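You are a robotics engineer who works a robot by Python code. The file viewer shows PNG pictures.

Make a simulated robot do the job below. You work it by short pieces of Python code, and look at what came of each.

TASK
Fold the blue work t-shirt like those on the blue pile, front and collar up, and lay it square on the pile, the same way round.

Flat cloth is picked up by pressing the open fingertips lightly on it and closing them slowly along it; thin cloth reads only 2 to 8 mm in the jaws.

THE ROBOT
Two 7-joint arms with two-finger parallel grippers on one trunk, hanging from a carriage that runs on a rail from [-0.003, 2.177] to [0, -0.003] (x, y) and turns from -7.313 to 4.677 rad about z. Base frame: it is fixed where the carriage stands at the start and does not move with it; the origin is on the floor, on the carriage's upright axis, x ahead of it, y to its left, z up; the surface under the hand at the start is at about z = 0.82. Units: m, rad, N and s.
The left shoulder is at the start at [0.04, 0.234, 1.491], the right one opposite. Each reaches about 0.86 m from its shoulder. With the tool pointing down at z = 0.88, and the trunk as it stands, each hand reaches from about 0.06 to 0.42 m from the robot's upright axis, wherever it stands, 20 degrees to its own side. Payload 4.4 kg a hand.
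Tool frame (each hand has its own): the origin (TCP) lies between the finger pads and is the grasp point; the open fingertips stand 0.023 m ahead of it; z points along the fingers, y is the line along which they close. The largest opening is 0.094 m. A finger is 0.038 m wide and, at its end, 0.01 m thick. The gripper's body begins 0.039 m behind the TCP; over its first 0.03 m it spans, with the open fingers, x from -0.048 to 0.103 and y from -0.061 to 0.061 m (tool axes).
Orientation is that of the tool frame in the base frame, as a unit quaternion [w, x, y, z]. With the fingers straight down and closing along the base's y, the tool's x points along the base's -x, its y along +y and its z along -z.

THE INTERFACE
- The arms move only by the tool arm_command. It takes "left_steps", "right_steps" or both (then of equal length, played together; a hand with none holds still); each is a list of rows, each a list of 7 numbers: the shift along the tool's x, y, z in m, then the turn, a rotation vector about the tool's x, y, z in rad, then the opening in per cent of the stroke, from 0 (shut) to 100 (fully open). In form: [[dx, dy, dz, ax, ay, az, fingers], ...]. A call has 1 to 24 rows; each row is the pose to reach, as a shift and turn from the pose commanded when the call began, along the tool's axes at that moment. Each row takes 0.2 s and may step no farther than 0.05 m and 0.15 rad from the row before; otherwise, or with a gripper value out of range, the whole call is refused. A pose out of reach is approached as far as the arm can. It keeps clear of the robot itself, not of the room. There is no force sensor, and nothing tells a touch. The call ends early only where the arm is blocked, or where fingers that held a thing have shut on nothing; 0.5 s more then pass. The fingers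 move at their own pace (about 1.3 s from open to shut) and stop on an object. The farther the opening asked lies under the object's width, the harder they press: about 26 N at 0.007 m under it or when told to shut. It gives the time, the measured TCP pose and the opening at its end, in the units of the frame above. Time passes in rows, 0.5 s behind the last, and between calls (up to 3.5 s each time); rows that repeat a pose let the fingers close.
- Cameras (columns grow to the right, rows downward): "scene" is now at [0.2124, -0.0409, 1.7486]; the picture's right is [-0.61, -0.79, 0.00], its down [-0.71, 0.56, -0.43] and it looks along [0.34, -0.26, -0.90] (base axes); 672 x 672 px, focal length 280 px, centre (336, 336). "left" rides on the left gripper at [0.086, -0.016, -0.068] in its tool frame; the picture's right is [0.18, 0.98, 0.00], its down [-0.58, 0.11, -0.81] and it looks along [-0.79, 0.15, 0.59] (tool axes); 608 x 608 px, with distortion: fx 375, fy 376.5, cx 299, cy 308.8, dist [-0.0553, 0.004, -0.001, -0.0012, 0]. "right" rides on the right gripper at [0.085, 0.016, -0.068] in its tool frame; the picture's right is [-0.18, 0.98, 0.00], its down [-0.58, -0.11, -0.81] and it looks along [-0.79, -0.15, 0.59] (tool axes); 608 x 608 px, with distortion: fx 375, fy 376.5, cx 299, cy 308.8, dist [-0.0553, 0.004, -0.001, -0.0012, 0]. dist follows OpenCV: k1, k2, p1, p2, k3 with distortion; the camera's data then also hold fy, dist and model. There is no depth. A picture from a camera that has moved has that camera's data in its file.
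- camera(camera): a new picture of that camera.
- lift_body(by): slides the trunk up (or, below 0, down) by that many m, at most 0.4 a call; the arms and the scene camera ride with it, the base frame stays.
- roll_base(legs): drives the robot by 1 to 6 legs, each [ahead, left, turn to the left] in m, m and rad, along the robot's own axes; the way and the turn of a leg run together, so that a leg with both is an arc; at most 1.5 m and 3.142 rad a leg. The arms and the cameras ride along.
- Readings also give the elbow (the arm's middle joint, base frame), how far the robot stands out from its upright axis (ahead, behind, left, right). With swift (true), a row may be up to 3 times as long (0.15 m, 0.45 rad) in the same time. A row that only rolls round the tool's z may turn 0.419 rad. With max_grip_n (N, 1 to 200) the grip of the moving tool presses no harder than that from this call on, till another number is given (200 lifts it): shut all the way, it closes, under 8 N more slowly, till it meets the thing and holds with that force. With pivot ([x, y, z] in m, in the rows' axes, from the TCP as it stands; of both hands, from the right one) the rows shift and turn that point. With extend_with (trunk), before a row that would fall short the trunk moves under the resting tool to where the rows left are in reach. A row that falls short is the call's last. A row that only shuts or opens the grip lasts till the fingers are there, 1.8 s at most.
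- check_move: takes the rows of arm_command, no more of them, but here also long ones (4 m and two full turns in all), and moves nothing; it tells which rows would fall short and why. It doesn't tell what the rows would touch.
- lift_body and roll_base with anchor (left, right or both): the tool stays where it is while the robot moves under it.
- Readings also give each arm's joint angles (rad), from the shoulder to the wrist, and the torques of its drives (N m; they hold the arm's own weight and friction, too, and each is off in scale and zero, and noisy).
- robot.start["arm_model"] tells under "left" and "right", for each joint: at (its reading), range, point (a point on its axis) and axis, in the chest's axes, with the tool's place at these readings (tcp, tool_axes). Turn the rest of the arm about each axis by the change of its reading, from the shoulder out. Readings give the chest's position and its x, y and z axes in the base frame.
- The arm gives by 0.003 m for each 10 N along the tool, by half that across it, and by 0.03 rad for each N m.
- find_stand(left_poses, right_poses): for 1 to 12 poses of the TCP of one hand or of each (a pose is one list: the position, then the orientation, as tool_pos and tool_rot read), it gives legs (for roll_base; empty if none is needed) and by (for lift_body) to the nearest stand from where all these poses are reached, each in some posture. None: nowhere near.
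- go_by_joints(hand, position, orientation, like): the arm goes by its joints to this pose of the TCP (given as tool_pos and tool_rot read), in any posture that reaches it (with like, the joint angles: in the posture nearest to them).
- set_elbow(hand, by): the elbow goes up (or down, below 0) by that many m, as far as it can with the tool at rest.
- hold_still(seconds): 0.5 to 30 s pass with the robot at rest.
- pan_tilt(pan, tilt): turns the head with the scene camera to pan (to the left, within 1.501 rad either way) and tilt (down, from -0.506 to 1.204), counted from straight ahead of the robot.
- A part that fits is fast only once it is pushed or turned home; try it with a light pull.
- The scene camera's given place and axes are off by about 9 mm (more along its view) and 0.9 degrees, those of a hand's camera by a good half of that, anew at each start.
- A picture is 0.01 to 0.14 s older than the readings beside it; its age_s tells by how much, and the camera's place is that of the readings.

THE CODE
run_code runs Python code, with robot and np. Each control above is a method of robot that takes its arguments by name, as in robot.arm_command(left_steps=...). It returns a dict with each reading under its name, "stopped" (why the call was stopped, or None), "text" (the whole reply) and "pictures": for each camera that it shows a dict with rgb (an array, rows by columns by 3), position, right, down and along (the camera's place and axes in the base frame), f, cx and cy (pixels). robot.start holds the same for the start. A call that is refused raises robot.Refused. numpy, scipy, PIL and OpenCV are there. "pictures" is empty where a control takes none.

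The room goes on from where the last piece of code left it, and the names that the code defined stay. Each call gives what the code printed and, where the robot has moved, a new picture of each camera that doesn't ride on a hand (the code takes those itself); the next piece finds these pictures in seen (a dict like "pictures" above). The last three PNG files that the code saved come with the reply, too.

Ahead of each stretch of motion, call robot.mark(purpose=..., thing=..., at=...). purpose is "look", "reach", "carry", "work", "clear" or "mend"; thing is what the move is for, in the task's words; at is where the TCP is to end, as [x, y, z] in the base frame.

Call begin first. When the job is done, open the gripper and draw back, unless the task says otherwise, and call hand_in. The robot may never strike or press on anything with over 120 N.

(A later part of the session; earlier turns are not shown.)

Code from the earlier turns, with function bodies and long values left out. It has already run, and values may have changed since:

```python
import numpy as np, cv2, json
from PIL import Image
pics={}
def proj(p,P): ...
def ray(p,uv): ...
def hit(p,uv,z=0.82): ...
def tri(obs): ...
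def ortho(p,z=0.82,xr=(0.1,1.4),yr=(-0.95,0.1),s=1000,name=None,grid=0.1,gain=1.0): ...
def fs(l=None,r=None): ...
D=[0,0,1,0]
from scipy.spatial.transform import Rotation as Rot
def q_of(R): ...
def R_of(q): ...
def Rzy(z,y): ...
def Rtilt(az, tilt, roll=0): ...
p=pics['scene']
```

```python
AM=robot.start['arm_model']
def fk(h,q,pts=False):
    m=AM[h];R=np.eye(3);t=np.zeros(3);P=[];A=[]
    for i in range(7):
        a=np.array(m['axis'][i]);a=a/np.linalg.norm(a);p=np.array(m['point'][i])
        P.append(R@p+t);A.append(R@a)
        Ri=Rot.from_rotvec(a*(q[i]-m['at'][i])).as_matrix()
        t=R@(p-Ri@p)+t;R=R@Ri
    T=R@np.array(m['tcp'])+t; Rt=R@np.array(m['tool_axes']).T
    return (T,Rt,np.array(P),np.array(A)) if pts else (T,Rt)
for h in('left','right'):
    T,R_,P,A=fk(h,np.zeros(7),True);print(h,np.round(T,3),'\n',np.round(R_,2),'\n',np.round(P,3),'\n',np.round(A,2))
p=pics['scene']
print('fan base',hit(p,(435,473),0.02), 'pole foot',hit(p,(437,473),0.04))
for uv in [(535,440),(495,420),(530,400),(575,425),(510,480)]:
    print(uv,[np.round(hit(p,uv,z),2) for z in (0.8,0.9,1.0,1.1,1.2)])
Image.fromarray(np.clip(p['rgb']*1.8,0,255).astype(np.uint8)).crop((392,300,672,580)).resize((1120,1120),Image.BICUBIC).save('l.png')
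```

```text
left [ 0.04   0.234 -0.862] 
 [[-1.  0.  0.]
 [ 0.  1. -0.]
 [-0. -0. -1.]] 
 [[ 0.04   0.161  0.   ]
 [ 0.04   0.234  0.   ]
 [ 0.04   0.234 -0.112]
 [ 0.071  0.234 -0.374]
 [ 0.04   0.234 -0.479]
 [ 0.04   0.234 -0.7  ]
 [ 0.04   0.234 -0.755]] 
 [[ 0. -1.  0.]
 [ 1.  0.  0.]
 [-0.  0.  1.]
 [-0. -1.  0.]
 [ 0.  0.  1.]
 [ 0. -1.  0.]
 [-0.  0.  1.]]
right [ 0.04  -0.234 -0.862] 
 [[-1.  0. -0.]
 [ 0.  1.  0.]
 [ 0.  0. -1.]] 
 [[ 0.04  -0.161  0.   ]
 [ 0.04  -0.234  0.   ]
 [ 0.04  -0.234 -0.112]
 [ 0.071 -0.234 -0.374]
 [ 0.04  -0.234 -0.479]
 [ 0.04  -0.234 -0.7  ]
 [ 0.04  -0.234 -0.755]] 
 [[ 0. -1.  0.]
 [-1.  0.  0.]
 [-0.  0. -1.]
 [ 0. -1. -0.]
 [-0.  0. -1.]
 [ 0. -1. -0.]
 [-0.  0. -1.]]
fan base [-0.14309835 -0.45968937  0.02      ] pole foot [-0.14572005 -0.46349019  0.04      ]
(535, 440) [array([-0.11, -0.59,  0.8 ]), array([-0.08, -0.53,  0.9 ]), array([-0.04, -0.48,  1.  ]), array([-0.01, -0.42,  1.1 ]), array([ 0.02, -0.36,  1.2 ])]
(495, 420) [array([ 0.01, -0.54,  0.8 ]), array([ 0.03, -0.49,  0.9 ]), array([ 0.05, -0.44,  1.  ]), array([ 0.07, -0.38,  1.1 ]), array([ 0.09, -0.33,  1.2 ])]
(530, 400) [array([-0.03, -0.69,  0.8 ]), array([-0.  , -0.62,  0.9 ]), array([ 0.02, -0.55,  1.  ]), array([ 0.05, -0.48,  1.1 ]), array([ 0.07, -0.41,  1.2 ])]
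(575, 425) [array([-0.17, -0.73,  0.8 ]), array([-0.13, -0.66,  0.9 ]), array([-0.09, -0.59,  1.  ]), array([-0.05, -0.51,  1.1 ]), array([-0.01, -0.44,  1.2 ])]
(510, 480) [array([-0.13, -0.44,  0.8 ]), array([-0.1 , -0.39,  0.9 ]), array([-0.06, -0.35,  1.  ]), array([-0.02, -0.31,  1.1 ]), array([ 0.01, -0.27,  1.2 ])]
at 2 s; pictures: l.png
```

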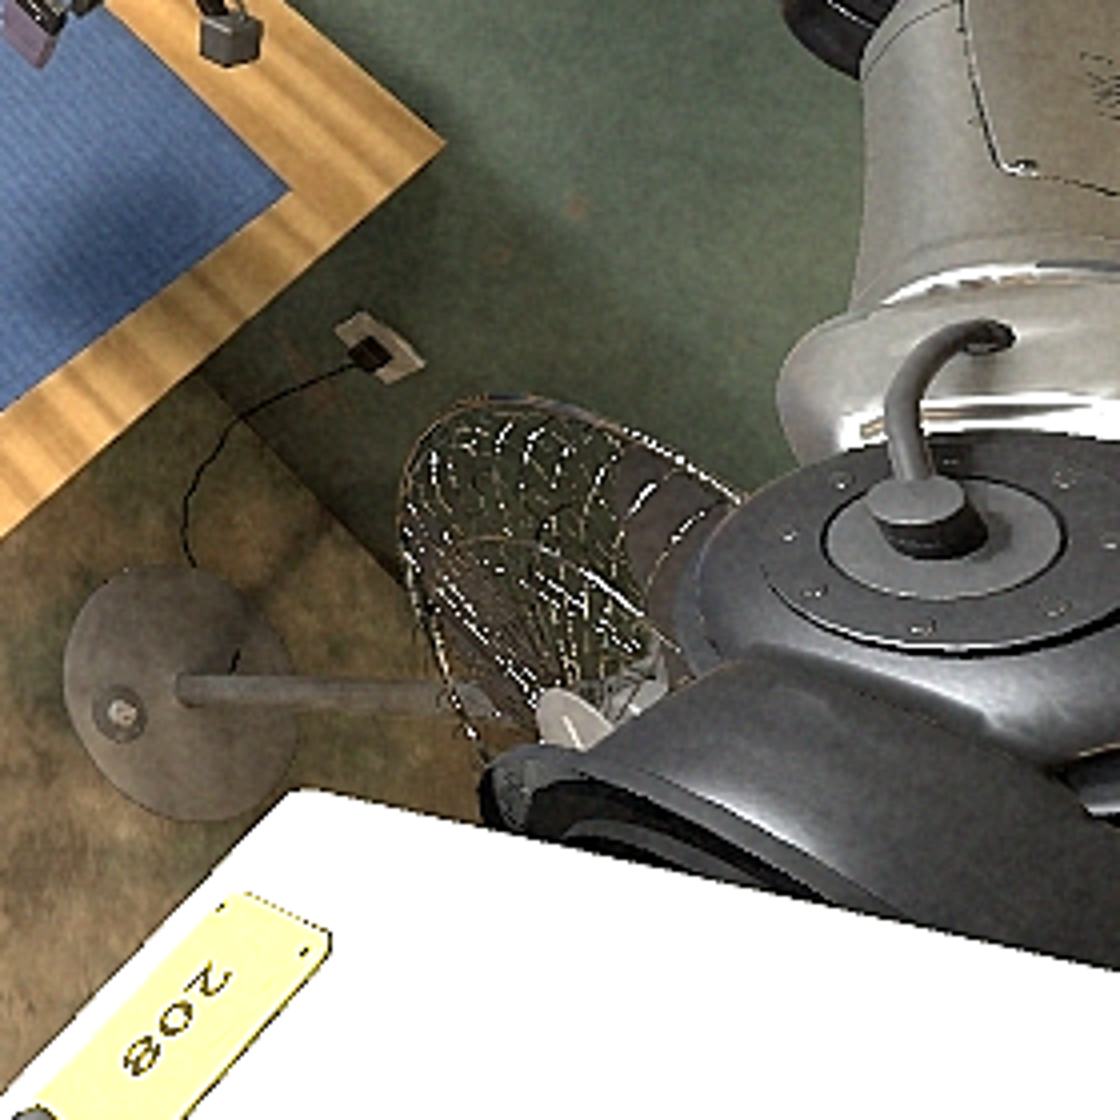

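```python
from scipy.optimize import least_squares
def blue_mask(rgb):
    a=cv2.GaussianBlur(rgb.astype(np.float32),(0,0),0.8)
    return (a[...,2]-a[...,0])/(a.sum(-1)+20)
p=pics['scene']
S={'hemL':(355.3,431.0),'hemR':(464.3,347.2),'tipL':(240.4,330.0),'tipR':(397.5,239.7),'neckL':(286.4,262.3),'neckR':(317.8,245.8),'pitR':(391.2,270.8),'undR':(402.5,269.3),'shL':(265.6,288.5),'shR':(351.5,241.0)}
for k,v in S.items(): print(k,np.round(hit(p,v),3))
Lp={'tipL':(284,301),'undL':(237,224.5),'pitL':(196.5,229)}
Rp={'tipL':(599.5,256),'undL':(582.5,189.5),'pitL':(541,205),'pitR':(180,241),'neckR':(318,337),'neckL':(398,331)}
for k,v in Lp.items(): print('L',k,np.round(hit(pics['left'],v),3))
for k,v in Rp.items(): print('R',k,np.round(hit(pics['right'],v),3))
for k in Lp: print(k,tri([(pics['left'],Lp[k]),(pics['right'],Rp[k])]))
# pile: base and top corners (from the zoomed crop)
z2=lambda u,v:(190+u/10-0.5,175+v/10-0.5)
for n,uv in dict(baseNL=(445,968),baseNR=(1095,665)).items(): print(n,np.round(hit(p,z2(*uv)),3))
for zt in (0.87,0.88):
  print(zt,{n:np.round(hit(p,z2(*uv),zt)[:2],3).tolist() for n,uv in dict(NL=(400,895),NR=(1085,515),FL=(140,480),FR=(785,180),cN=(1090,445),cF=(917,252)).items()})
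def Rz(a): return Rot.from_euler('z',a).as_matrix()
def ik(h,P,R,base,q0=None,elbow_up=0.02):
    by,hd,cz=base; B=Rz(hd); o=np.array([0,by,cz])
    Pc=B.T@(np.array(P)-o);Rc=B.T@R
    rg=np.array(AM[h]['range']); q0=np.array(AM[h]['at'] if q0 is None else q0,float)
    def f(q):
        T,Rt,PP,_=fk(h,q,True)
        return np.r_[(T-Pc)*10,Rot.from_matrix(Rt@Rc.T).as_rotvec()*2,0.01*(q-q0),elbow_up*(0.5-PP[3][2])]
    s=least_squares(f,np.clip(q0,rg[:,0]+0.06,rg[:,1]-0.06),bounds=(rg[:,0]+0.05,rg[:,1]-0.05))
    T,Rt,PP,_=fk(h,s.x,True)
    return s.x,np.linalg.norm(T-Pc),np.linalg.norm(s.fun[3:6])/2,(PP@B.T+o)
RA=np.diag([-1.,1,-1]); RB=np.diag([1.,-1,-1])
base=(0.08,np.radians(-45),1.15)
for h,P,R_ in [('left',(0.785,-0.08,0.843),RA),('left',(0.71,0.15,0.86),RA),('left',(0.70,-0.21,0.86),RA),('right',(0.30,-0.18,0.843),RB),('right',(0.23,0.03,0.86),RB),('right',(0.23,-0.12,0.86),RB),('right',(0.30,-0.18,0.843),RA),('right',(0.23,0.03,0.86),RA)]:
    for j7 in (-2,2):
        q0=list(AM[h]['at']);q0[6]=j7
        q,e,er,PP=ik(h,P,R_,base,q0);print(h,P,np.round(q,2),round(e,4),round(er,3),np.round(PP[3],2))
```

```text
hemL [ 0.259 -0.155  0.82 ]
hemR [ 0.24  -0.647  0.82 ]
tipL [ 0.796 -0.046  0.82 ]
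tipR [ 0.761 -0.81   0.82 ]
neckL [ 0.956 -0.357  0.82 ]
neckR [ 0.947 -0.514  0.82 ]
pitR [ 0.653 -0.673  0.82 ]
undR [ 0.63  -0.715  0.82 ]
shL [ 0.896 -0.218  0.82 ]
shR [ 0.879 -0.646  0.82 ]
L tipL [ 0.793 -0.034  0.82 ]
L undL [ 0.658 -0.111  0.82 ]
L pitL [ 0.674 -0.158  0.82 ]
R tipL [ 0.796 -0.038  0.82 ]
R undL [ 0.661 -0.117  0.82 ]
R pitL [ 0.678 -0.163  0.82 ]
R pitR [ 0.655 -0.656  0.82 ]
R neckR [ 0.946 -0.498  0.82 ]
R neckL [ 0.953 -0.343  0.82 ]
tipL (array([ 0.80274485, -0.03277927,  0.81348712]), [array([-0. ,  0.7]), array([-0.1, -0.6])])
undL (array([ 0.66660018, -0.11098571,  0.81199934]), [array([-0.1,  0.9]), array([-0. , -0.8])])
pitL (array([ 0.68281112, -0.15910304,  0.81271775]), [array([-0.1,  1.4]), array([-0.1, -1.3])])
baseNL [ 1.049 -0.16   0.82 ]
baseNR [ 1.02  -0.465  0.82 ]
0.87 {'NL': [1.047, -0.158], 'NR': [1.048, -0.487], 'FL': [1.314, -0.179], 'FR': [1.305, -0.497], 'cN': [1.081, -0.512], 'cF': [1.228, -0.519]}
0.88 {'NL': [1.037, -0.156], 'NR': [1.039, -0.482], 'FL': [1.302, -0.177], 'FR': [1.292, -0.492], 'cN': [1.071, -0.507], 'cF': [1.216, -0.513]}
left (0.785, -0.08, 0.843) [ 1.63  0.52 -2.52  0.72 -0.77  1.06 -2.4 ] 0.0 0.0 [0.55 0.1  1.14]
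left (0.785, -0.08, 0.843) [ 1.17  0.61 -1.05  0.72  1.15 -1.51  0.83] 0.0 0.0 [0.54 0.14 1.04]
left (0.71, 0.15, 0.86) [ 2.    1.26 -2.52  1.59 -1.43  1.04 -2.13] 0.0 0.0 [0.53 0.37 1.18]
left (0.71, 0.15, 0.86) [ 0.86  1.34 -1.07  1.59  1.42 -1.38  1.01] 0.0 0.0 [0.51 0.4  1.09]
left (0.7, -0.21, 0.86) [ 1.66  0.3  -2.52  0.75 -0.76  1.07 -2.16] 0.0 0.0 [0.52 0.02 1.16]
left (0.7, -0.21, 0.86) [ 1.22  0.4  -1.09  0.75  1.11 -1.55  1.07] 0.0 0.0 [0.52 0.06 1.04]
right (0.3, -0.18, 0.843) [ 1.08  0.25 -1.46  1.88  1.11 -1.7  -2.35] 0.0 0.0 [ 0.05 -0.39  0.98]
right (0.3, -0.18, 0.843) [ 0.11 -0.35 -0.49  1.94 -0.31 -1.96  2.72] 0.0288 0.23 [ 0.01 -0.06  0.81]
right (0.23, 0.03, 0.86) [ 1.   -0.13 -1.64  2.06  1.07 -1.84 -1.78] 0.0 0.0 [ 0.14 -0.27  0.95]
right (0.23, 0.03, 0.86) [-0.35 -0.35 -1.02  2.17 -0.6  -1.96  2.95] 0.0319 0.23 [-0.1   0.07  0.82]
right (0.23, -0.12, 0.86) [ 1.05  0.25 -1.51  2.15  1.11 -1.78 -2.09] 0.0 0.0 [ 0.05 -0.39  0.97]
right (0.23, -0.12, 0.86) [-0.19 -0.35 -0.65  2.23 -0.51 -1.96  2.65] 0.0336 0.269 [-0.06  0.02  0.81]
right (0.3, -0.18, 0.843) [ 0.81  0.18 -1.16  1.88  0.87 -1.96  0.61] 0.0 0.0 [ 0.03 -0.34  0.9 ]
right (0.3, -0.18, 0.843) [ 1.15  0.25 -1.53  1.88  1.16 -1.63  0.82] 0.0 0.0 [ 0.06 -0.4   1.  ]
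right (0.23, 0.03, 0.86) [ 0.88 -0.13 -1.56  2.06  0.98 -1.96  1.28] 0.0 0.0 [ 0.12 -0.26  0.92]
right (0.23, 0.03, 0.86) [ 1.12 -0.14 -1.71  2.06  1.14 -1.72  1.42] 0.0 0.0 [ 0.15 -0.29  0.99]
at 2 s; pictures: none, as the robot has not moved
```

```python
FAN=np.array([-0.145,-0.46,0.88])
def ik_el(h,P,R,base,ez,q0):
    by,hd,cz=base; B=Rz(hd); o=np.array([0,by,cz])
    Pc=B.T@(np.array(P)-o);Rc=B.T@R
    rg=np.array(AM[h]['range']); q0=np.array(q0,float)
    def f(q):
        T,Rt,PP,_=fk(h,q,True)
        return np.r_[(T-Pc)*20,Rot.from_matrix(Rt@Rc.T).as_rotvec()*5,0.002*(q-q0),0.5*(ez-cz-PP[3][2])]
    s=least_squares(f,np.clip(q0,rg[:,0]+0.06,rg[:,1]-0.06),bounds=(rg[:,0]+0.05,rg[:,1]-0.05))
    T,Rt,PP,_=fk(h,s.x,True)
    return s.x,np.linalg.norm(T-Pc),np.linalg.norm(s.fun[3:6])/5,(PP@B.T+o)
def segd(a,b,c):
    t=np.clip((c-a)@(b-a)/((b-a)@(b-a)),0,1);return np.linalg.norm(a+t*(b-a)-c)
for base,L in [((0.08,np.radians(-45),1.15),[(0.30,-0.18,0.843),(0.23,0.03,0.86),(0.23,-0.12,0.86)]),((0,np.radians(-80),1.15),[(0.22,-0.41,0.843),(0.22,-0.27,0.86)])]:
  for P in L:
    for ez in (1.05,1.15,1.3):
        q,e,er,PP=ik_el('right',P,RB,base,ez,[1.5,0.2,-2,1.9,1.3,-1.3,-2.2])
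        print(P,ez,np.round(q,2),round(e,4),round(er,3),np.round(PP[3],2),'fan',round(min(segd(PP[1],PP[3],FAN),segd(PP[3],PP[5],FAN))-0.21,3))
```

```text
(0.3, -0.18, 0.843) 1.05 [ 1.31  0.25 -1.71  1.88  1.27 -1.46 -2.26] 0.0 0.0 [ 0.07 -0.41  1.05] fan 0.068
(0.3, -0.18, 0.843) 1.15 [ 1.61  0.15 -2.04  1.88  1.46 -1.12 -2.19] 0.0 0.0 [ 0.11 -0.4   1.15] fan 0.145
(0.3, -0.18, 0.843) 1.3 [ 2.02 -0.2  -2.52  1.88  1.92 -0.51 -2.29] 0.0 0.0 [ 0.17 -0.29  1.28] fan 0.225
(0.23, 0.03, 0.86) 1.05 [ 1.31 -0.18 -1.82  2.06  1.25 -1.51 -1.64] 0.0 0.0 [ 0.18 -0.29  1.05] fan 0.164
(0.23, 0.03, 0.86) 1.15 [ 1.61 -0.28 -1.98  2.06  1.39 -1.18 -1.55] 0.0 0.0 [ 0.2  -0.27  1.15] fan 0.207
(0.23, 0.03, 0.86) 1.3 [ 1.76 -0.35 -2.06  2.06  1.46 -1.   -1.52] 0.0001 0.0 [ 0.21 -0.24  1.2 ] fan 0.222
(0.23, -0.12, 0.86) 1.05 [ 1.31  0.23 -1.75  2.15  1.23 -1.52 -1.97] 0.0 0.0 [ 0.08 -0.41  1.05] fan 0.071
(0.23, -0.12, 0.86) 1.15 [ 1.61  0.14 -2.01  2.15  1.35 -1.19 -1.88] 0.0 0.0 [ 0.11 -0.4   1.15] fan 0.147
(0.23, -0.12, 0.86) 1.3 [ 2.06 -0.2  -2.4   2.15  1.55 -0.55 -1.78] 0.0 0.0 [ 0.16 -0.28  1.3 ] fan 0.227
(0.22, -0.41, 0.843) 1.05 [ 1.52 -0.12 -1.93  1.44  1.55 -1.21 -2.95] 0.0023 0.015 [-0.09 -0.43  1.12] fan 0.037
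(0.22, -0.41, 0.843) 1.15 [ 1.54 -0.13 -1.96  1.44  1.58 -1.19 -2.95] 0.0023 0.015 [-0.08 -0.43  1.13] fan 0.043
(0.22, -0.41, 0.843) 1.3 [ 1.56 -0.14 -1.99  1.44  1.61 -1.16 -2.95] 0.0023 0.015 [-0.08 -0.43  1.13] fan 0.052
(0.22, -0.27, 0.86) 1.05 [ 1.31 -0.16 -1.72  1.74  1.29 -1.51 -2.61] 0.0 0.0 [-0.07 -0.41  1.05] fan -0.019
(0.22, -0.27, 0.86) 1.15 [ 1.6  -0.24 -1.96  1.74  1.53 -1.17 -2.55] 0.0 0.0 [-0.05 -0.41  1.15] fan 0.082
(0.22, -0.27, 0.86) 1.3 [ 1.82 -0.35 -2.13  1.74  1.74 -0.9  -2.57] 0.0001 0.0 [-0.01 -0.38  1.22] fan 0.152
at 2 s; pictures: none, as the robot has not moved
```

```python
ST={}
def upd(o,show=True):
    ST.update({k:v for k,v in o.items() if k not in('pictures',)})
    if show: print(o['text'])
    return o
robot.mark(purpose="reach",thing="blue work t-shirt",at=[0.785,-0.08,0.90])
o=upd(robot.roll_base(legs=[[0,0.08,-0.785]],anchor='both'))
```

```text
time_s: 8.9
left_tool_pos: [0.4383, -0.0875, 1.0897]
left_tool_rot: [0.0, 0.009, 1.0, -0.002]
left_grip_width: 0.0941
left_joint angles: [0.513, 0.693, -0.911, 1.944, 0.824, -1.682, 1.719]
left_joint torques: [14.33, 5.04, 5.74, 3.2, 0.05, -0.39, 0.18]
left_elbow: [0.47, 0.238, 1.236]
right_tool_pos: [0.3951, -0.4451, 1.144]
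right_tool_rot: [-0.001, 0.01, 1.0, -0.001]
right_grip_width: 0.0941
right_joint angles: [1.061, 0.129, -1.059, 0.937, 0.913, -1.585, -0.112]
right_joint torques: [31.14, -0.97, 5.63, 7.67, -0.15, 0.02, -0.01]
right_elbow: [0.076, -0.377, 1.321]
trunk travel left (down, up): [-0.628, 0.142]
robot x, y, heading: [0.0028, 0.0721, -0.808]
stands out: [0.7, 0.09, 0.54, 0.34]
chest position: [-0.0005, 0.0701, 1.491]
chest axes: [[0.6951, -0.7189, -0.0002], [0.7189, 0.6951, -0.0001], [0.0002, 0.0, 1.0]]
head pan, tilt: [-0.661, 1.129]
at 9 s; pictures: scene
```

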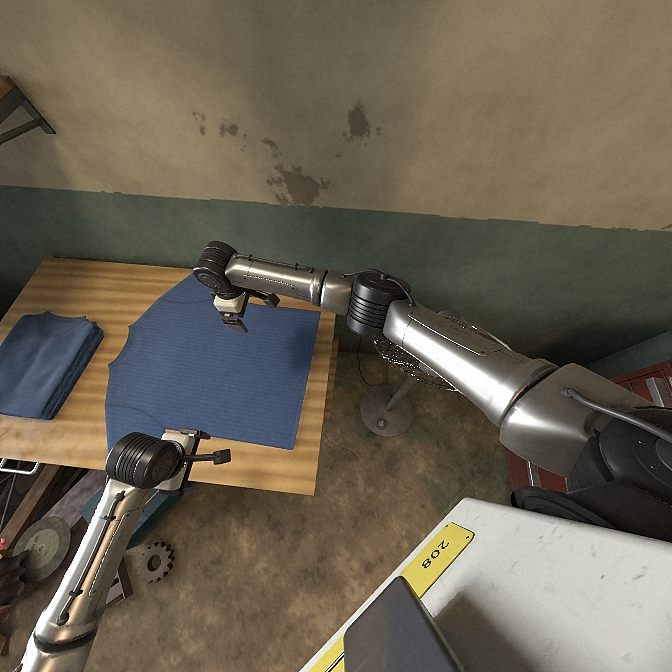

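```python
LOG=[('start',dict(pics))]
def snap(tag,cams=('scene','left','right')):
    d={c:robot.camera(camera=c)['pictures'][c] for c in cams}
    LOG.append((tag,d)); return d
d=snap('turned')
o=upd(robot.lift_body(by=-0.33,anchor='both'))
o=upd(robot.pan_tilt(pan=0.25,tilt=0.95),False)
d=snap('low')
ortho(d['scene'],z=0.815,name='s.png',gain=1.3)
```

```text
time_s: 14.4
left_tool_pos: [0.4388, -0.0876, 1.0903]
left_tool_rot: [0.0, 0.009, 1.0, -0.001]
left_grip_width: 0.0941
left_joint angles: [1.323, 0.794, -0.976, 2.152, 1.653, -2.011, 2.11]
left_joint torques: [16.52, 1.85, 6.77, -2.36, 0.06, -0.21, 0.25]
left_elbow: [0.567, 0.178, 1.111]
right_tool_pos: [0.3953, -0.4452, 1.145]
right_tool_rot: [-0.001, 0.01, 1.0, -0.001]
right_grip_width: 0.0941
right_joint angles: [1.567, 0.154, -1.044, 1.014, 1.267, -2.012, 0.01]
right_joint torques: [31.69, -0.16, 6.85, 3.93, -0.21, 0.08, -0.05]
right_elbow: [0.097, -0.412, 1.177]
trunk travel left (down, up): [-0.298, 0.472]
robot x, y, heading: [0.0028, 0.0721, -0.808]
stands out: [0.7, 0.09, 0.56, 0.35]
chest position: [-0.0003, 0.07, 1.1626]
chest axes: [[0.6951, -0.7189, 0.0001], [0.7189, 0.6951, 0.0], [0.0, 0.0001, 1.0]]
head pan, tilt: [-0.661, 1.129]
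at 16 s; pictures: scene, s.png
```

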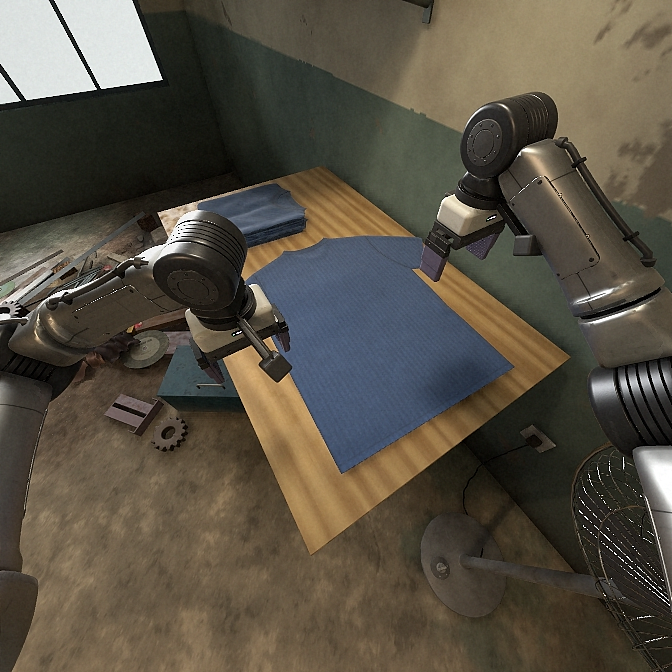

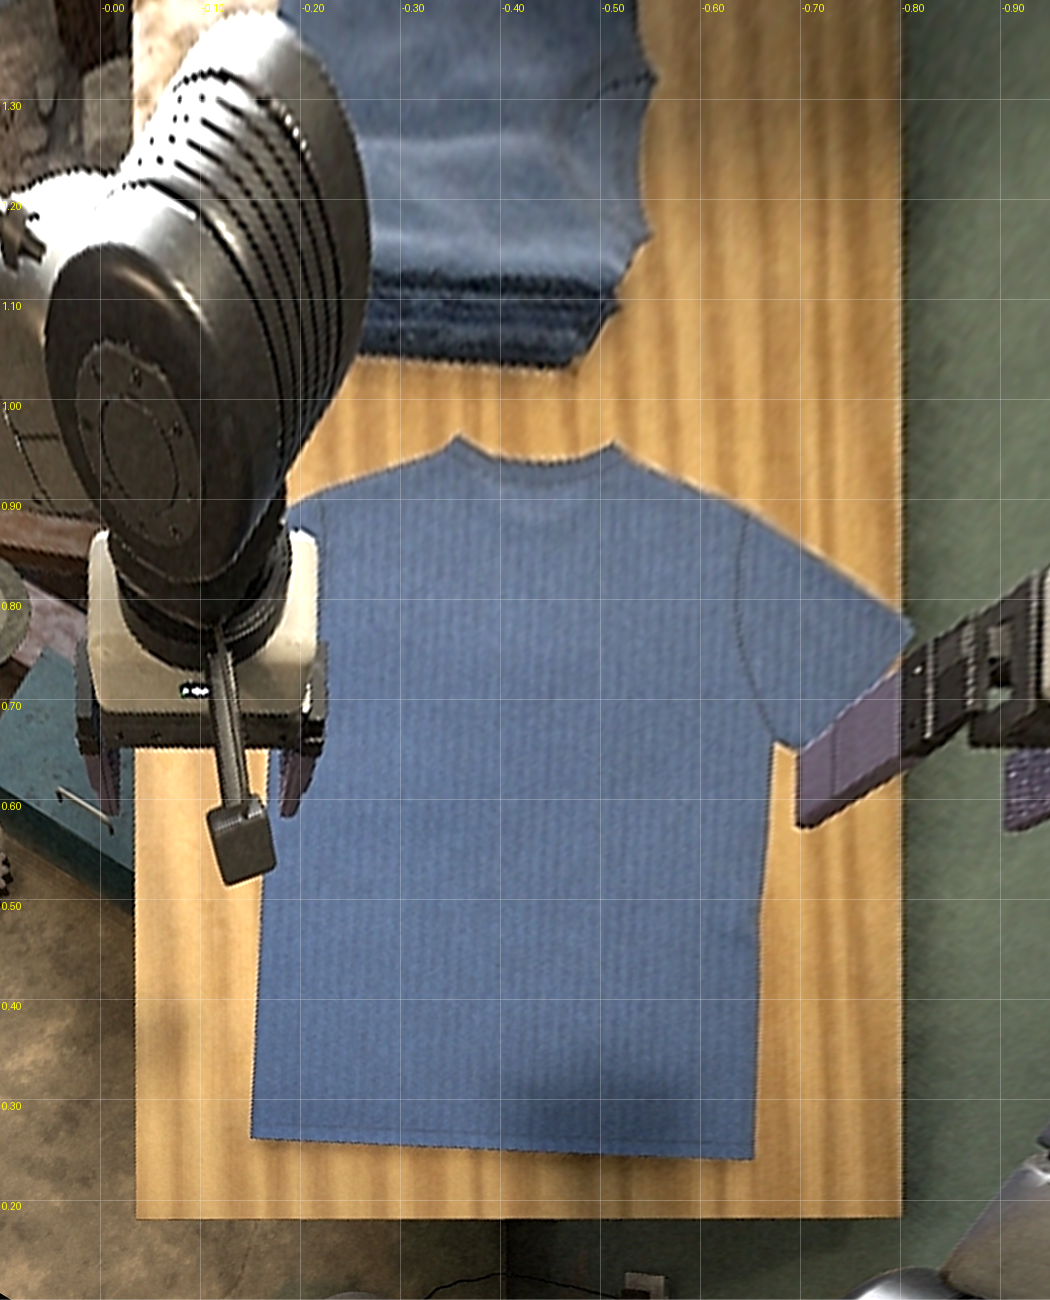

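```python
CMD={}
def meas(h): return np.array(ST[h+'_tool_pos'],float),R_of(ST[h+'_tool_rot'])
def sync(hs=('left','right')):
    for h in hs:
        P,R_=meas(h); g=CMD[h][2] if h in CMD else 100.
        CMD[h]=(P,R_,g)
sync()
def prof(n,acc=0.25):
    t=np.arange(1,n+1)/n; v=1/(1-acc)
    return np.where(t<acc,v*t*t/(2*acc),np.where(t>1-acc,1-v*(1-t)**2/(2*acc),v*(t-acc/2)))
def seg(A,B,n,acc=0.25,rv=None,bulge=(0,0,0)):
    P0,R0,g0=A;P1,R1,g1=B
    if rv is None: rv=Rot.from_matrix(R0.T@R1).as_rotvec()
    s=prof(n,acc) if acc>0 else np.arange(1,n+1)/n
    return [(np.array(P0)*(1-a)+np.array(P1)*a+np.array(bulge)*4*a*(1-a),R0@Rot.from_rotvec(rv*a).as_matrix(),g0+(g1-g0)*a) for a in s]
def longway(R0,R1,sign):
    rv=Rot.from_matrix(R0.T@R1).as_rotvec()
    if np.sign(rv[2])!=sign:
        a=np.linalg.norm(rv); rv=rv/a*(a-2*np.pi)
    return rv
def rows(h,path):
    P0,R0,_=CMD[h]
    return [[float(x) for x in np.r_[R0.T@(np.array(P)-P0),Rot.from_matrix(R0.T@R_).as_rotvec(),np.clip(g,0,100)]] for P,R_,g in path]
def kws(L,R_):
    kw={}
    if L is not None: kw['left_steps']=rows('left',L)
    if R_ is not None: kw['right_steps']=rows('right',R_)
    return kw
def chk(L=None,R=None):
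    o=robot.check_move(**kws(L,R)); print('CHECK',o['text']); return o
def brief(o):
    for h in('left','right'):
        print(h,o[h+'_tool_pos'],'cmd',np.round(CMD[h][0],4),'w',o[h+'_grip_width'],'q',o[h+'_joint angles'],'tq',o[h+'_joint torques'],'el',o[h+'_elbow'])
    print('t',o['time_s'],'stopped',o['stopped'],'chest',o['chest position'],[l for l in o['text'].split('\n') if not any(l.startswith(k) for k in('time_s','left_','right_','trunk travel','robot x','stands out','chest','head pan'))])
def go(L=None,R=None,show=True,**k):
    o=robot.arm_command(**kws(L,R),**k); upd(o,False)
    if L is not None: CMD['left']=(np.array(L[-1][0],float),L[-1][1],L[-1][2])
    if R is not None: CMD['right']=(np.array(R[-1][0],float),R[-1][1],R[-1][2])
    if show: brief(o)
    return o
RS=Rz(np.radians(-2.5))@RB
L=seg(CMD['left'],(np.array([0.785,-0.075,0.89]),RS,66),24,0.1,longway(CMD['left'][1],RS,+1),(0,0,0.02))
R=seg(CMD['right'],(np.array([0.295,-0.18,0.89]),RS,66),24,0.1,longway(CMD['right'][1],RS,-1))
print(longway(CMD['left'][1],RS,+1),longway(CMD['right'][1],RS,-1))
chk(L,R)
```

```text
[6.90955214e-05 3.16660291e-03 3.16722477e+00] [ 3.04925628e-03 -3.18529466e-03 -3.11795566e+00]
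CHECK left hand would fall short: row 24 (row 24: joint 7 at its end (1 is at the shoulder); short by 0.0 m and 0.052 rad; another posture of the arm reaches the last pose; with extend_with the robot looks for a place from which the rows are in reach)
at 16 s; pictures: scene
```

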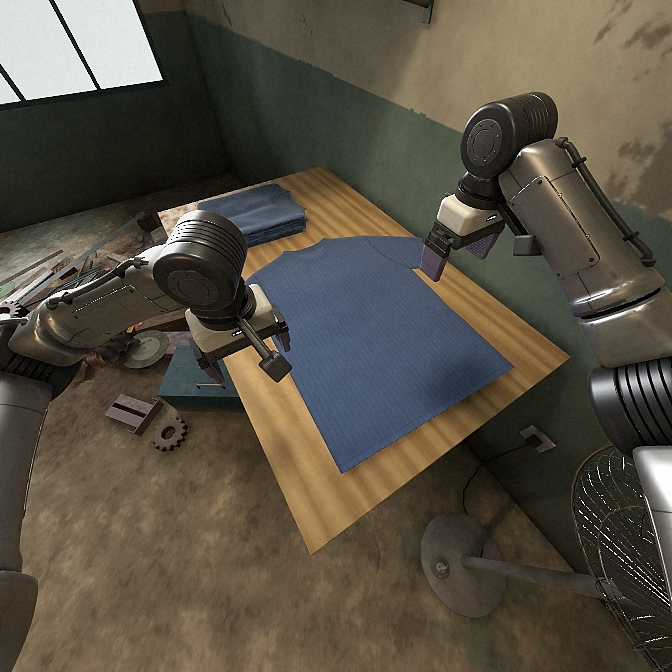

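```python
def rows(h,path):
    P0,R0,_=CMD[h];out=[];prev=np.zeros(3)
    for P,R_,g in path:
        rv=Rot.from_matrix(R0.T@R_).as_rotvec();a=np.linalg.norm(rv)
        if a>1e-6:
            alt=rv/a*(a-2*np.pi)
            if np.linalg.norm(alt-prev)<np.linalg.norm(rv-prev): rv=alt
        prev=rv
        out.append([float(x) for x in np.r_[R0.T@(np.array(P)-P0),rv,np.clip(g,0,100)]])
    return out
o=chk(L,R)
if 'short' not in o['text']:
    robot.mark(purpose="reach",thing="blue work t-shirt (sleeve tip and hem corner)",at=[0.785,-0.075,0.84])
    go(L,R)
    d=snap('hover1')
    Image.fromarray(d['left']['rgb']).save('l.png');Image.fromarray(d['right']['rgb']).save('r.png')
```

```text
CHECK every row is in reach
left [0.7853, -0.075, 0.8898] cmd [ 0.785 -0.075  0.89 ] w 0.063 q [1.312, 0.754, -1.374, 0.874, 1.415, -1.464, -2.276] tq [23.61, 2.86, 6.59, -1.72, 0.2, -0.22, 0.24] el [0.563, 0.161, 1.091]
right [0.2954, -0.1793, 0.8898] cmd [ 0.295 -0.18   0.89 ] w 0.063 q [1.356, 0.222, -1.663, 1.925, 1.326, -1.517, -2.18] tq [24.42, -0.19, 8.84, 2.82, -0.07, 0.04, 0.01] el [0.074, -0.419, 1.078]
t 21.3 stopped None chest [-0.0001, 0.0703, 1.1601] ["left joints allow a turn about the tool's z of: [0.698, -5.236]", "right joints allow a turn about the tool's z of: [5.411, -0.873]"]
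at 21 s; pictures: scene, l.png, r.png
```

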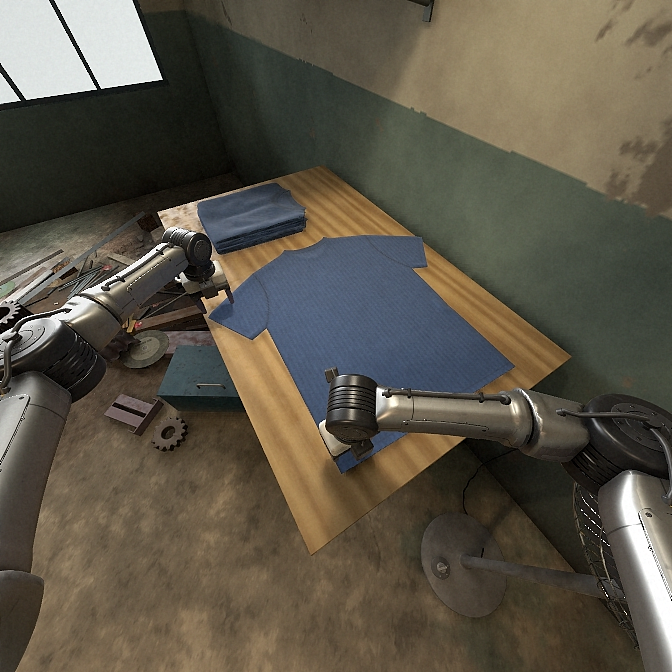

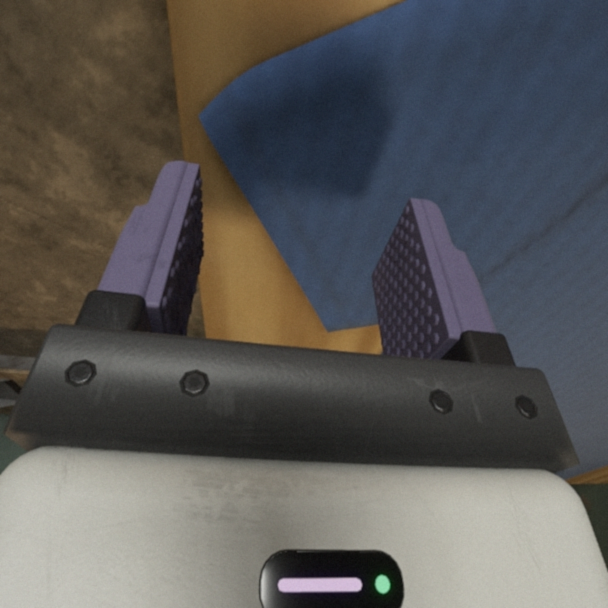

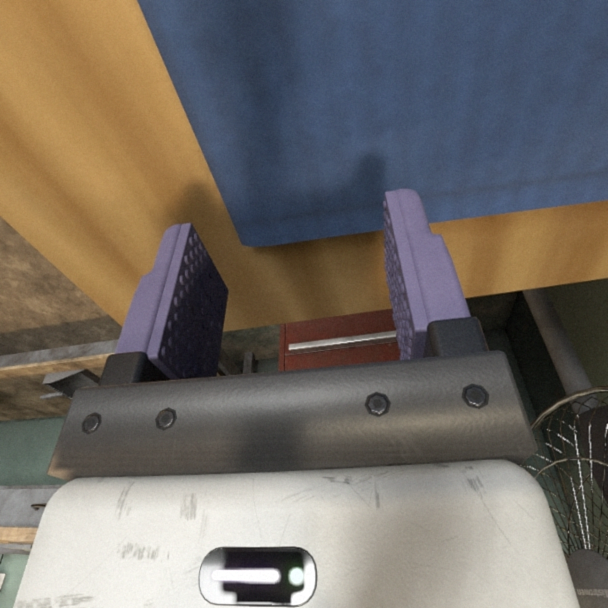

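```python
from scipy import ndimage as ndi
def edgepts(p,step=2):
    a=cv2.GaussianBlur(p['rgb'].astype(np.float32),(0,0),0.7)
    r,g,b=a[...,0],a[...,1],a[...,2]
    s=a.sum(-1)+20
    blue=((b-r)/s>0.08)&(g>r+3); wood=((r-b)/s>0.15)&(r>70)
    m=(b-r)
    bn=ndi.binary_dilation(ndi.binary_opening(blue,iterations=2),iterations=3); wn=ndi.binary_dilation(ndi.binary_opening(wood,iterations=2),iterations=3)
    cs,_=cv2.findContours((m>-20).astype(np.uint8),cv2.RETR_LIST,cv2.CHAIN_APPROX_NONE)
    P=np.concatenate([c[:,0] for c in cs]).astype(float)
    P=P[(bn&wn)[P[:,1].astype(int),P[:,0].astype(int)]][::step]
    gx=cv2.Sobel(cv2.GaussianBlur(m,(0,0),1.2),cv2.CV_32F,1,0);gy=cv2.Sobel(cv2.GaussianBlur(m,(0,0),1.2),cv2.CV_32F,0,1)
    out=[]
    for u,v in P:
        n=np.array([gx[int(v),int(u)],gy[int(v),int(u)]]);n/=np.linalg.norm(n)+1e-9
        t=np.linspace(-4,4,33);val=ndi.map_coordinates(m,[v+t*n[1],u+t*n[0]],order=1,mode='nearest')
        mid=(val[:4].mean()+val[-4:].mean())/2
        if val[-4:].mean()<8 or val[:4].mean()>-30: continue
        k=np.argmax(val>mid)
        if k==0: continue
        tt=t[k-1]+(mid-val[k-1])/(val[k]-val[k-1])*0.25
        out.append([u+tt*n[0],v+tt*n[1]])
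    return np.array(out)
def normpts(p,uv):
    K=np.array([[p['f'],0,p['cx']],[0,p.get('fy',p['f']),p['cy']],[0,0,1]])
    x=cv2.undistortPoints(np.array(uv,float)[:,None],K,np.array(p.get('dist',np.zeros(5)),float))[:,0]
    return np.c_[x,np.ones(len(x))]
def corr(p,e):
    M=np.stack([p['right'],p['down'],p['along']],1)
    M2=M@Rot.from_rotvec(e[3:6]).as_matrix()
    q=dict(p);q['position']=p['position']+M@e[:3];q['right'],q['down'],q['along']=M2.T
    return q
def plane(p,n,z):
    d=n@np.stack([p['right'],p['down'],p['along']]); t=(z-p['position'][2])/d[:,2]
    return p['position']+d*t[:,None],t
poly0=np.array([[0.259,-0.152],[0.678,-0.163],[0.661,-0.115],[0.797,-0.038],[0.90,-0.21],[0.938,-0.325],[0.958,-0.35],[0.935,-0.39],[0.93,-0.43],[0.933,-0.47],[0.95,-0.505],[0.93,-0.525],[0.882,-0.635],[0.765,-0.80],[0.635,-0.71],[0.655,-0.665],[0.24,-0.645]])
def pdist(X,poly):
    A=poly;B=np.roll(poly,-1,0);E=B-A
    t=np.clip(((X[:,None]-A)*E).sum(-1)/(E*E).sum(-1),0,1)
    Dv=X[:,None]-A-t[...,None]*E;dd=np.linalg.norm(Dv,axis=-1);k=dd.argmin(1);i=np.arange(len(X))
    sg=np.sign(E[k,0]*Dv[i,k,1]-E[k,1]*Dv[i,k,0])
    return dd[i,k]*sg
obs=[]
for tag,dd in LOG:
    for c,p in dd.items():
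        if tag=='low': continue
        e=edgepts(p,2 if c=='scene' else 4)
        if len(e)==0: continue
        n=normpts(p,e);X,t=plane(p,n,0.816)
        k=(np.abs(pdist(X[:,:2],poly0))<0.025)&(t>0)&(X[:,1]>-0.78)
        obs.append((tag,c,p,n[k]));print(tag,c,k.sum())
CI={'scene':0,'left':1,'right':2}
def res(x):
    z=x[0];E=x[1:19].reshape(3,6);poly=poly0+x[19:].reshape(-1,2);r=[]
    for tag,c,p,n in obs:
        X,t=plane(corr(p,E[CI[c]]),n,z)
        r.append(pdist(X[:,:2],poly)/(t/p['f']*1.5+0.001)*0.3)
    sig=np.array([[0.006]*3+[0.01]*3,[0.003]*3+[0.006]*3,[0.003]*3+[0.006]*3])
    return np.r_[np.concatenate(r),(E/sig).ravel(),x[19:]/0.02]
x0=np.r_[0.816,np.zeros(18+poly0.size)]
s=least_squares(res,x0,loss='soft_l1',x_scale=0.01)
CE=s.x[1:19].reshape(3,6);ZC=s.x[0];poly=poly0+s.x[19:].reshape(-1,2)
print('z',ZC,'+-',np.sqrt(np.linalg.inv(s.jac.T@s.jac)[0,0]),'rms',np.sqrt(np.mean(s.fun**2)));print(np.round(CE,4));print(np.round(poly,3))
def C(d,c): return corr(d[c],CE[CI[c]])
```

```text
start scene 201
start left 87
start right 155
turned scene 222
turned left 87
turned right 148
hover1 scene 246
hover1 left 91
hover1 right 112
z 0.8182884554172161 +- 0.0035569376125745775 rms 0.13543838881861778
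[[-0.003   0.0045 -0.0009 -0.0029 -0.003   0.0021]
 [-0.0005  0.0011  0.0009  0.0017 -0.0015 -0.0007]
 [ 0.0007 -0.003  -0.0074 -0.0037  0.0003  0.0018]]
[[ 0.257 -0.141]
 [ 0.676 -0.161]
 [ 0.659 -0.111]
 [ 0.802 -0.03 ]
 [ 0.901 -0.203]
 [ 0.937 -0.325]
 [ 0.955 -0.347]
 [ 0.932 -0.388]
 [ 0.928 -0.43 ]
 [ 0.933 -0.47 ]
 [ 0.947 -0.502]
 [ 0.928 -0.521]
 [ 0.88  -0.633]
 [ 0.764 -0.799]
 [ 0.631 -0.708]
 [ 0.656 -0.653]
 [ 0.237 -0.636]]
at 21 s; pictures: none, as the robot has not moved
```

```python
L=seg(CMD['left'],(np.array([0.790,-0.082,0.838]),RS,66),7,0.45)
R=seg(CMD['right'],(np.array([0.286,-0.187,0.838]),RS,66),7,0.45)
go(L,R)
d=snap('touch1')
Image.fromarray(np.hstack([d['left']['rgb'],d['right']['rgb']])).save('l.png')
```

```text
left [0.7921, -0.0831, 0.8451] cmd [ 0.79  -0.082  0.838] w 0.0618 q [1.255, 0.667, -1.36, 0.71, 1.403, -1.395, -2.349] tq [15.95, 2.51, 2.25, -2.16, -0.02, 0.21, 0.27] el [0.554, 0.133, 1.069]
right [0.2888, -0.1864, 0.8451] cmd [ 0.286 -0.187  0.838] w 0.0611 q [1.292, 0.243, -1.724, 1.902, 1.237, -1.461, -2.197] tq [15.87, 1.03, 3.23, -0.51, -0.68, 0.66, -0.16] el [0.0631, -0.419, 1.054]
t 23.3 stopped None chest [0.001, 0.0699, 1.1604] ["left joints allow a turn about the tool's z of: [0.524, -5.411]", "right joints allow a turn about the tool's z of: [5.585, -0.873]"]
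at 23 s; pictures: scene, l.png
```

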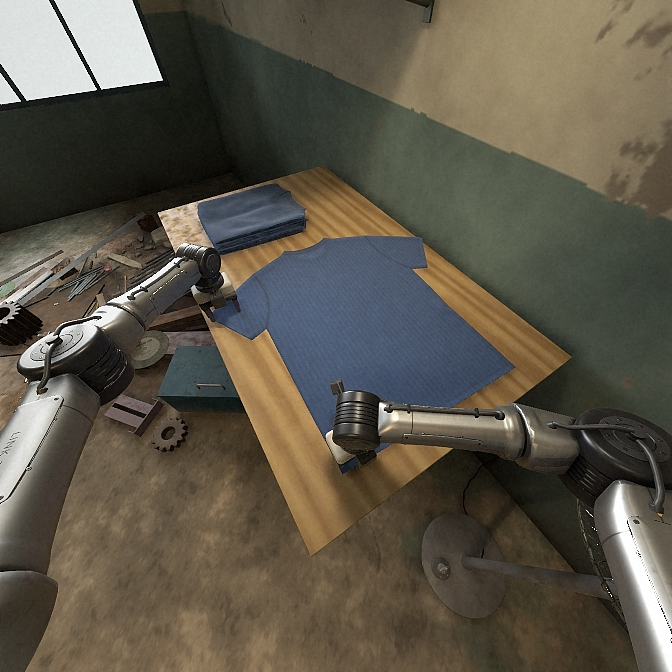

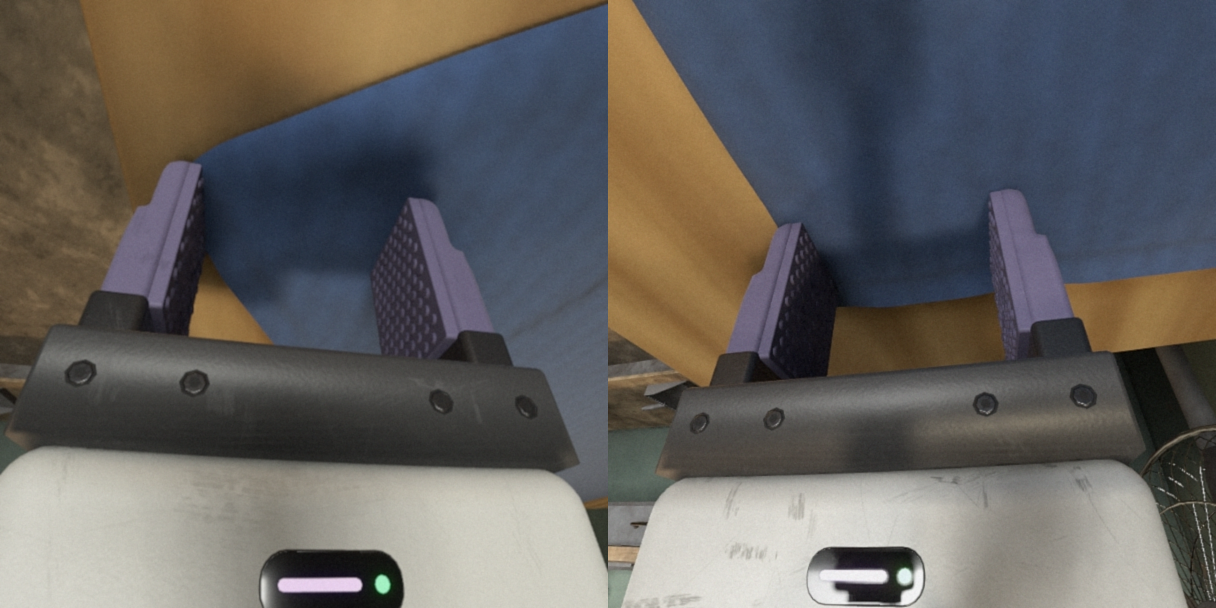

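```python
ZP=0.8425
def pinch(h,shift,z=ZP,n=7):
    P0,R0,g0=CMD[h];out=[]
    gs=list(np.linspace(g0,15,n)[1:])+[0,0]
    for i,g in enumerate(gs):
        a=(g0-max(g,5))/(g0-5)
        P=P0+np.array(shift)*a;P[2]=z
        out.append((P,R0,g))
    return out
robot.mark(purpose="reach",thing="blue work t-shirt (sleeve tip and hem corner)",at=[0.789,-0.107,ZP])
go(pinch('left',(-0.001,-0.025,0)),pinch('right',(-0.001,-0.025,0)))
d=snap('pinch1')
Image.fromarray(np.hstack([d['left']['rgb'],d['right']['rgb']])).save('l.png')
```

```text
left [0.7906, -0.1079, 0.8455] cmd [ 0.789  -0.107   0.8425] w 0.0051 q [1.272, 0.585, -1.354, 0.602, 1.391, -1.391, -2.374] tq [20.76, 2.43, 3.41, -2.09, 0.06, -0.24, 0.26] el [0.546, 0.102, 1.07]
right [0.2874, -0.2121, 0.8456] cmd [ 0.285  -0.212   0.8425] w 0.0054 q [1.3, 0.293, -1.717, 1.89, 1.253, -1.445, -2.264] tq [20.78, -0.11, 5.21, 2.19, 0.11, 0.02, -0.05] el [0.048, -0.43, 1.058]
t 25.7 stopped None chest [0.0008, 0.0701, 1.1602] ["left joints allow a turn about the tool's z of: [0.524, -5.411]", "right joints allow a turn about the tool's z of: [5.585, -0.698]"]
at 26 s; pictures: scene, l.png
```

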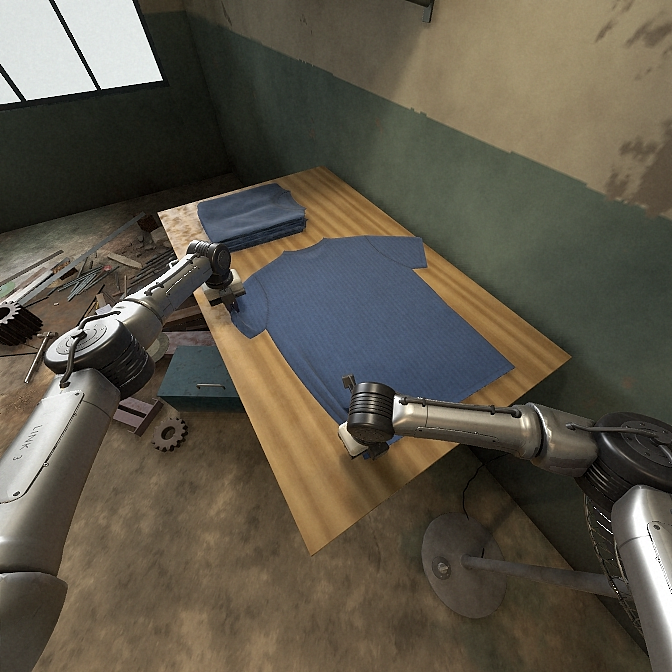

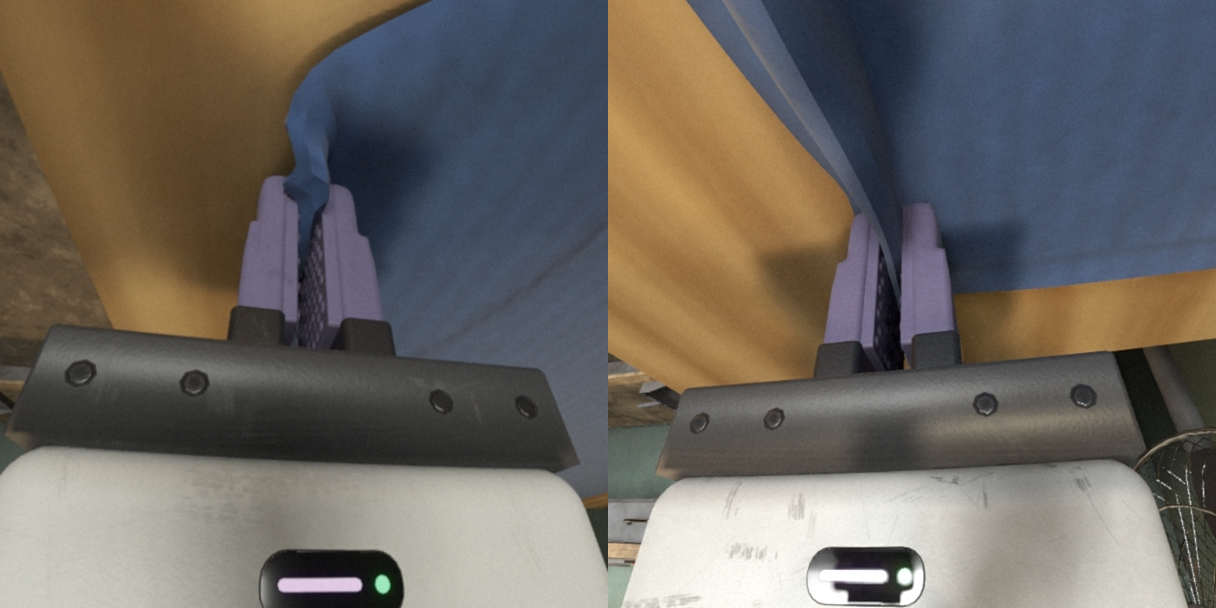

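```python
def spline(A,wps,n,acc=0.3):
    # smooth path through waypoints (pos,R,g), timed by arc length
    from scipy.interpolate import PchipInterpolator
    W=[A]+list(wps);P=np.array([w[0] for w in W],float)
    rv=[np.zeros(3)]
    for w in W[1:]:
        r=Rot.from_matrix(A[1].T@w[1]).as_rotvec();a=np.linalg.norm(r)
        if a>1e-6:
            alt=r/a*(a-2*np.pi)
            if np.linalg.norm(alt-rv[-1])<np.linalg.norm(r-rv[-1]): r=alt
        rv.append(r)
    rv=np.array(rv);g=np.array([w[2] for w in W],float)
    dl=np.maximum(np.linalg.norm(np.diff(P,axis=0),axis=1),np.linalg.norm(np.diff(rv,axis=0),axis=1)/3)+1e-4
    t=np.r_[0,np.cumsum(dl)]/dl.sum()
    f=PchipInterpolator(t,np.c_[P,rv,g])(prof(n,acc))
    return [(x[:3],A[1]@Rot.from_rotvec(x[3:6]).as_matrix(),x[6]) for x in f]
def mv(h,P,R_=None,g=None): return (np.array(P,float),CMD[h][1] if R_ is None else R_,CMD[h][2] if g is None else g)
L=spline(CMD['left'],[mv('left',(0.785,-0.095,0.858)),mv('left',(0.708,0.120,0.862),RB)],15)
R=spline(CMD['right'],[mv('right',(0.281,-0.200,0.858)),mv('right',(0.211,-0.010,0.862),RB)],15)
o=chk(L,R)
if 'short' not in o['text']:
    robot.mark(purpose="carry",thing="blue work t-shirt (slide it into reach)",at=[0.708,0.12,0.862])
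    go(L,R)
    d=snap('drag1')
    ortho(C(d,'scene'),z=0.822,xr=(0.05,1.15),yr=(-0.75,0.25),name='s.png',gain=1.3)
    Image.fromarray(np.hstack([d['left']['rgb'],d['right']['rgb']])).save('l.png')
```

```text
CHECK every row is in reach
left [0.7076, 0.1198, 0.862] cmd [0.708 0.12  0.862] w 0.0051 q [1.105, 1.34, -1.389, 1.59, 1.456, -1.299, -2.089] tq [12.94, 7.18, 8.09, -3.48, 0.07, -0.39, 0.29] el [0.526, 0.377, 1.114]
right [0.2114, -0.0098, 0.8615] cmd [ 0.211 -0.01   0.862] w 0.0042 q [1.204, -0.073, -1.787, 2.136, 1.164, -1.616, -1.703] tq [17.6, -3.35, 7.74, 4.83, -0.05, 0.07, -0.04] el [0.14, -0.329, 1.021]
t 32.7 stopped None chest [-0.0003, 0.07, 1.1611] ["left joints allow a turn about the tool's z of: [0.873, -5.061]", "right joints allow a turn about the tool's z of: [4.887, -1.396]"]
at 33 s; pictures: scene, s.png, l.png
```

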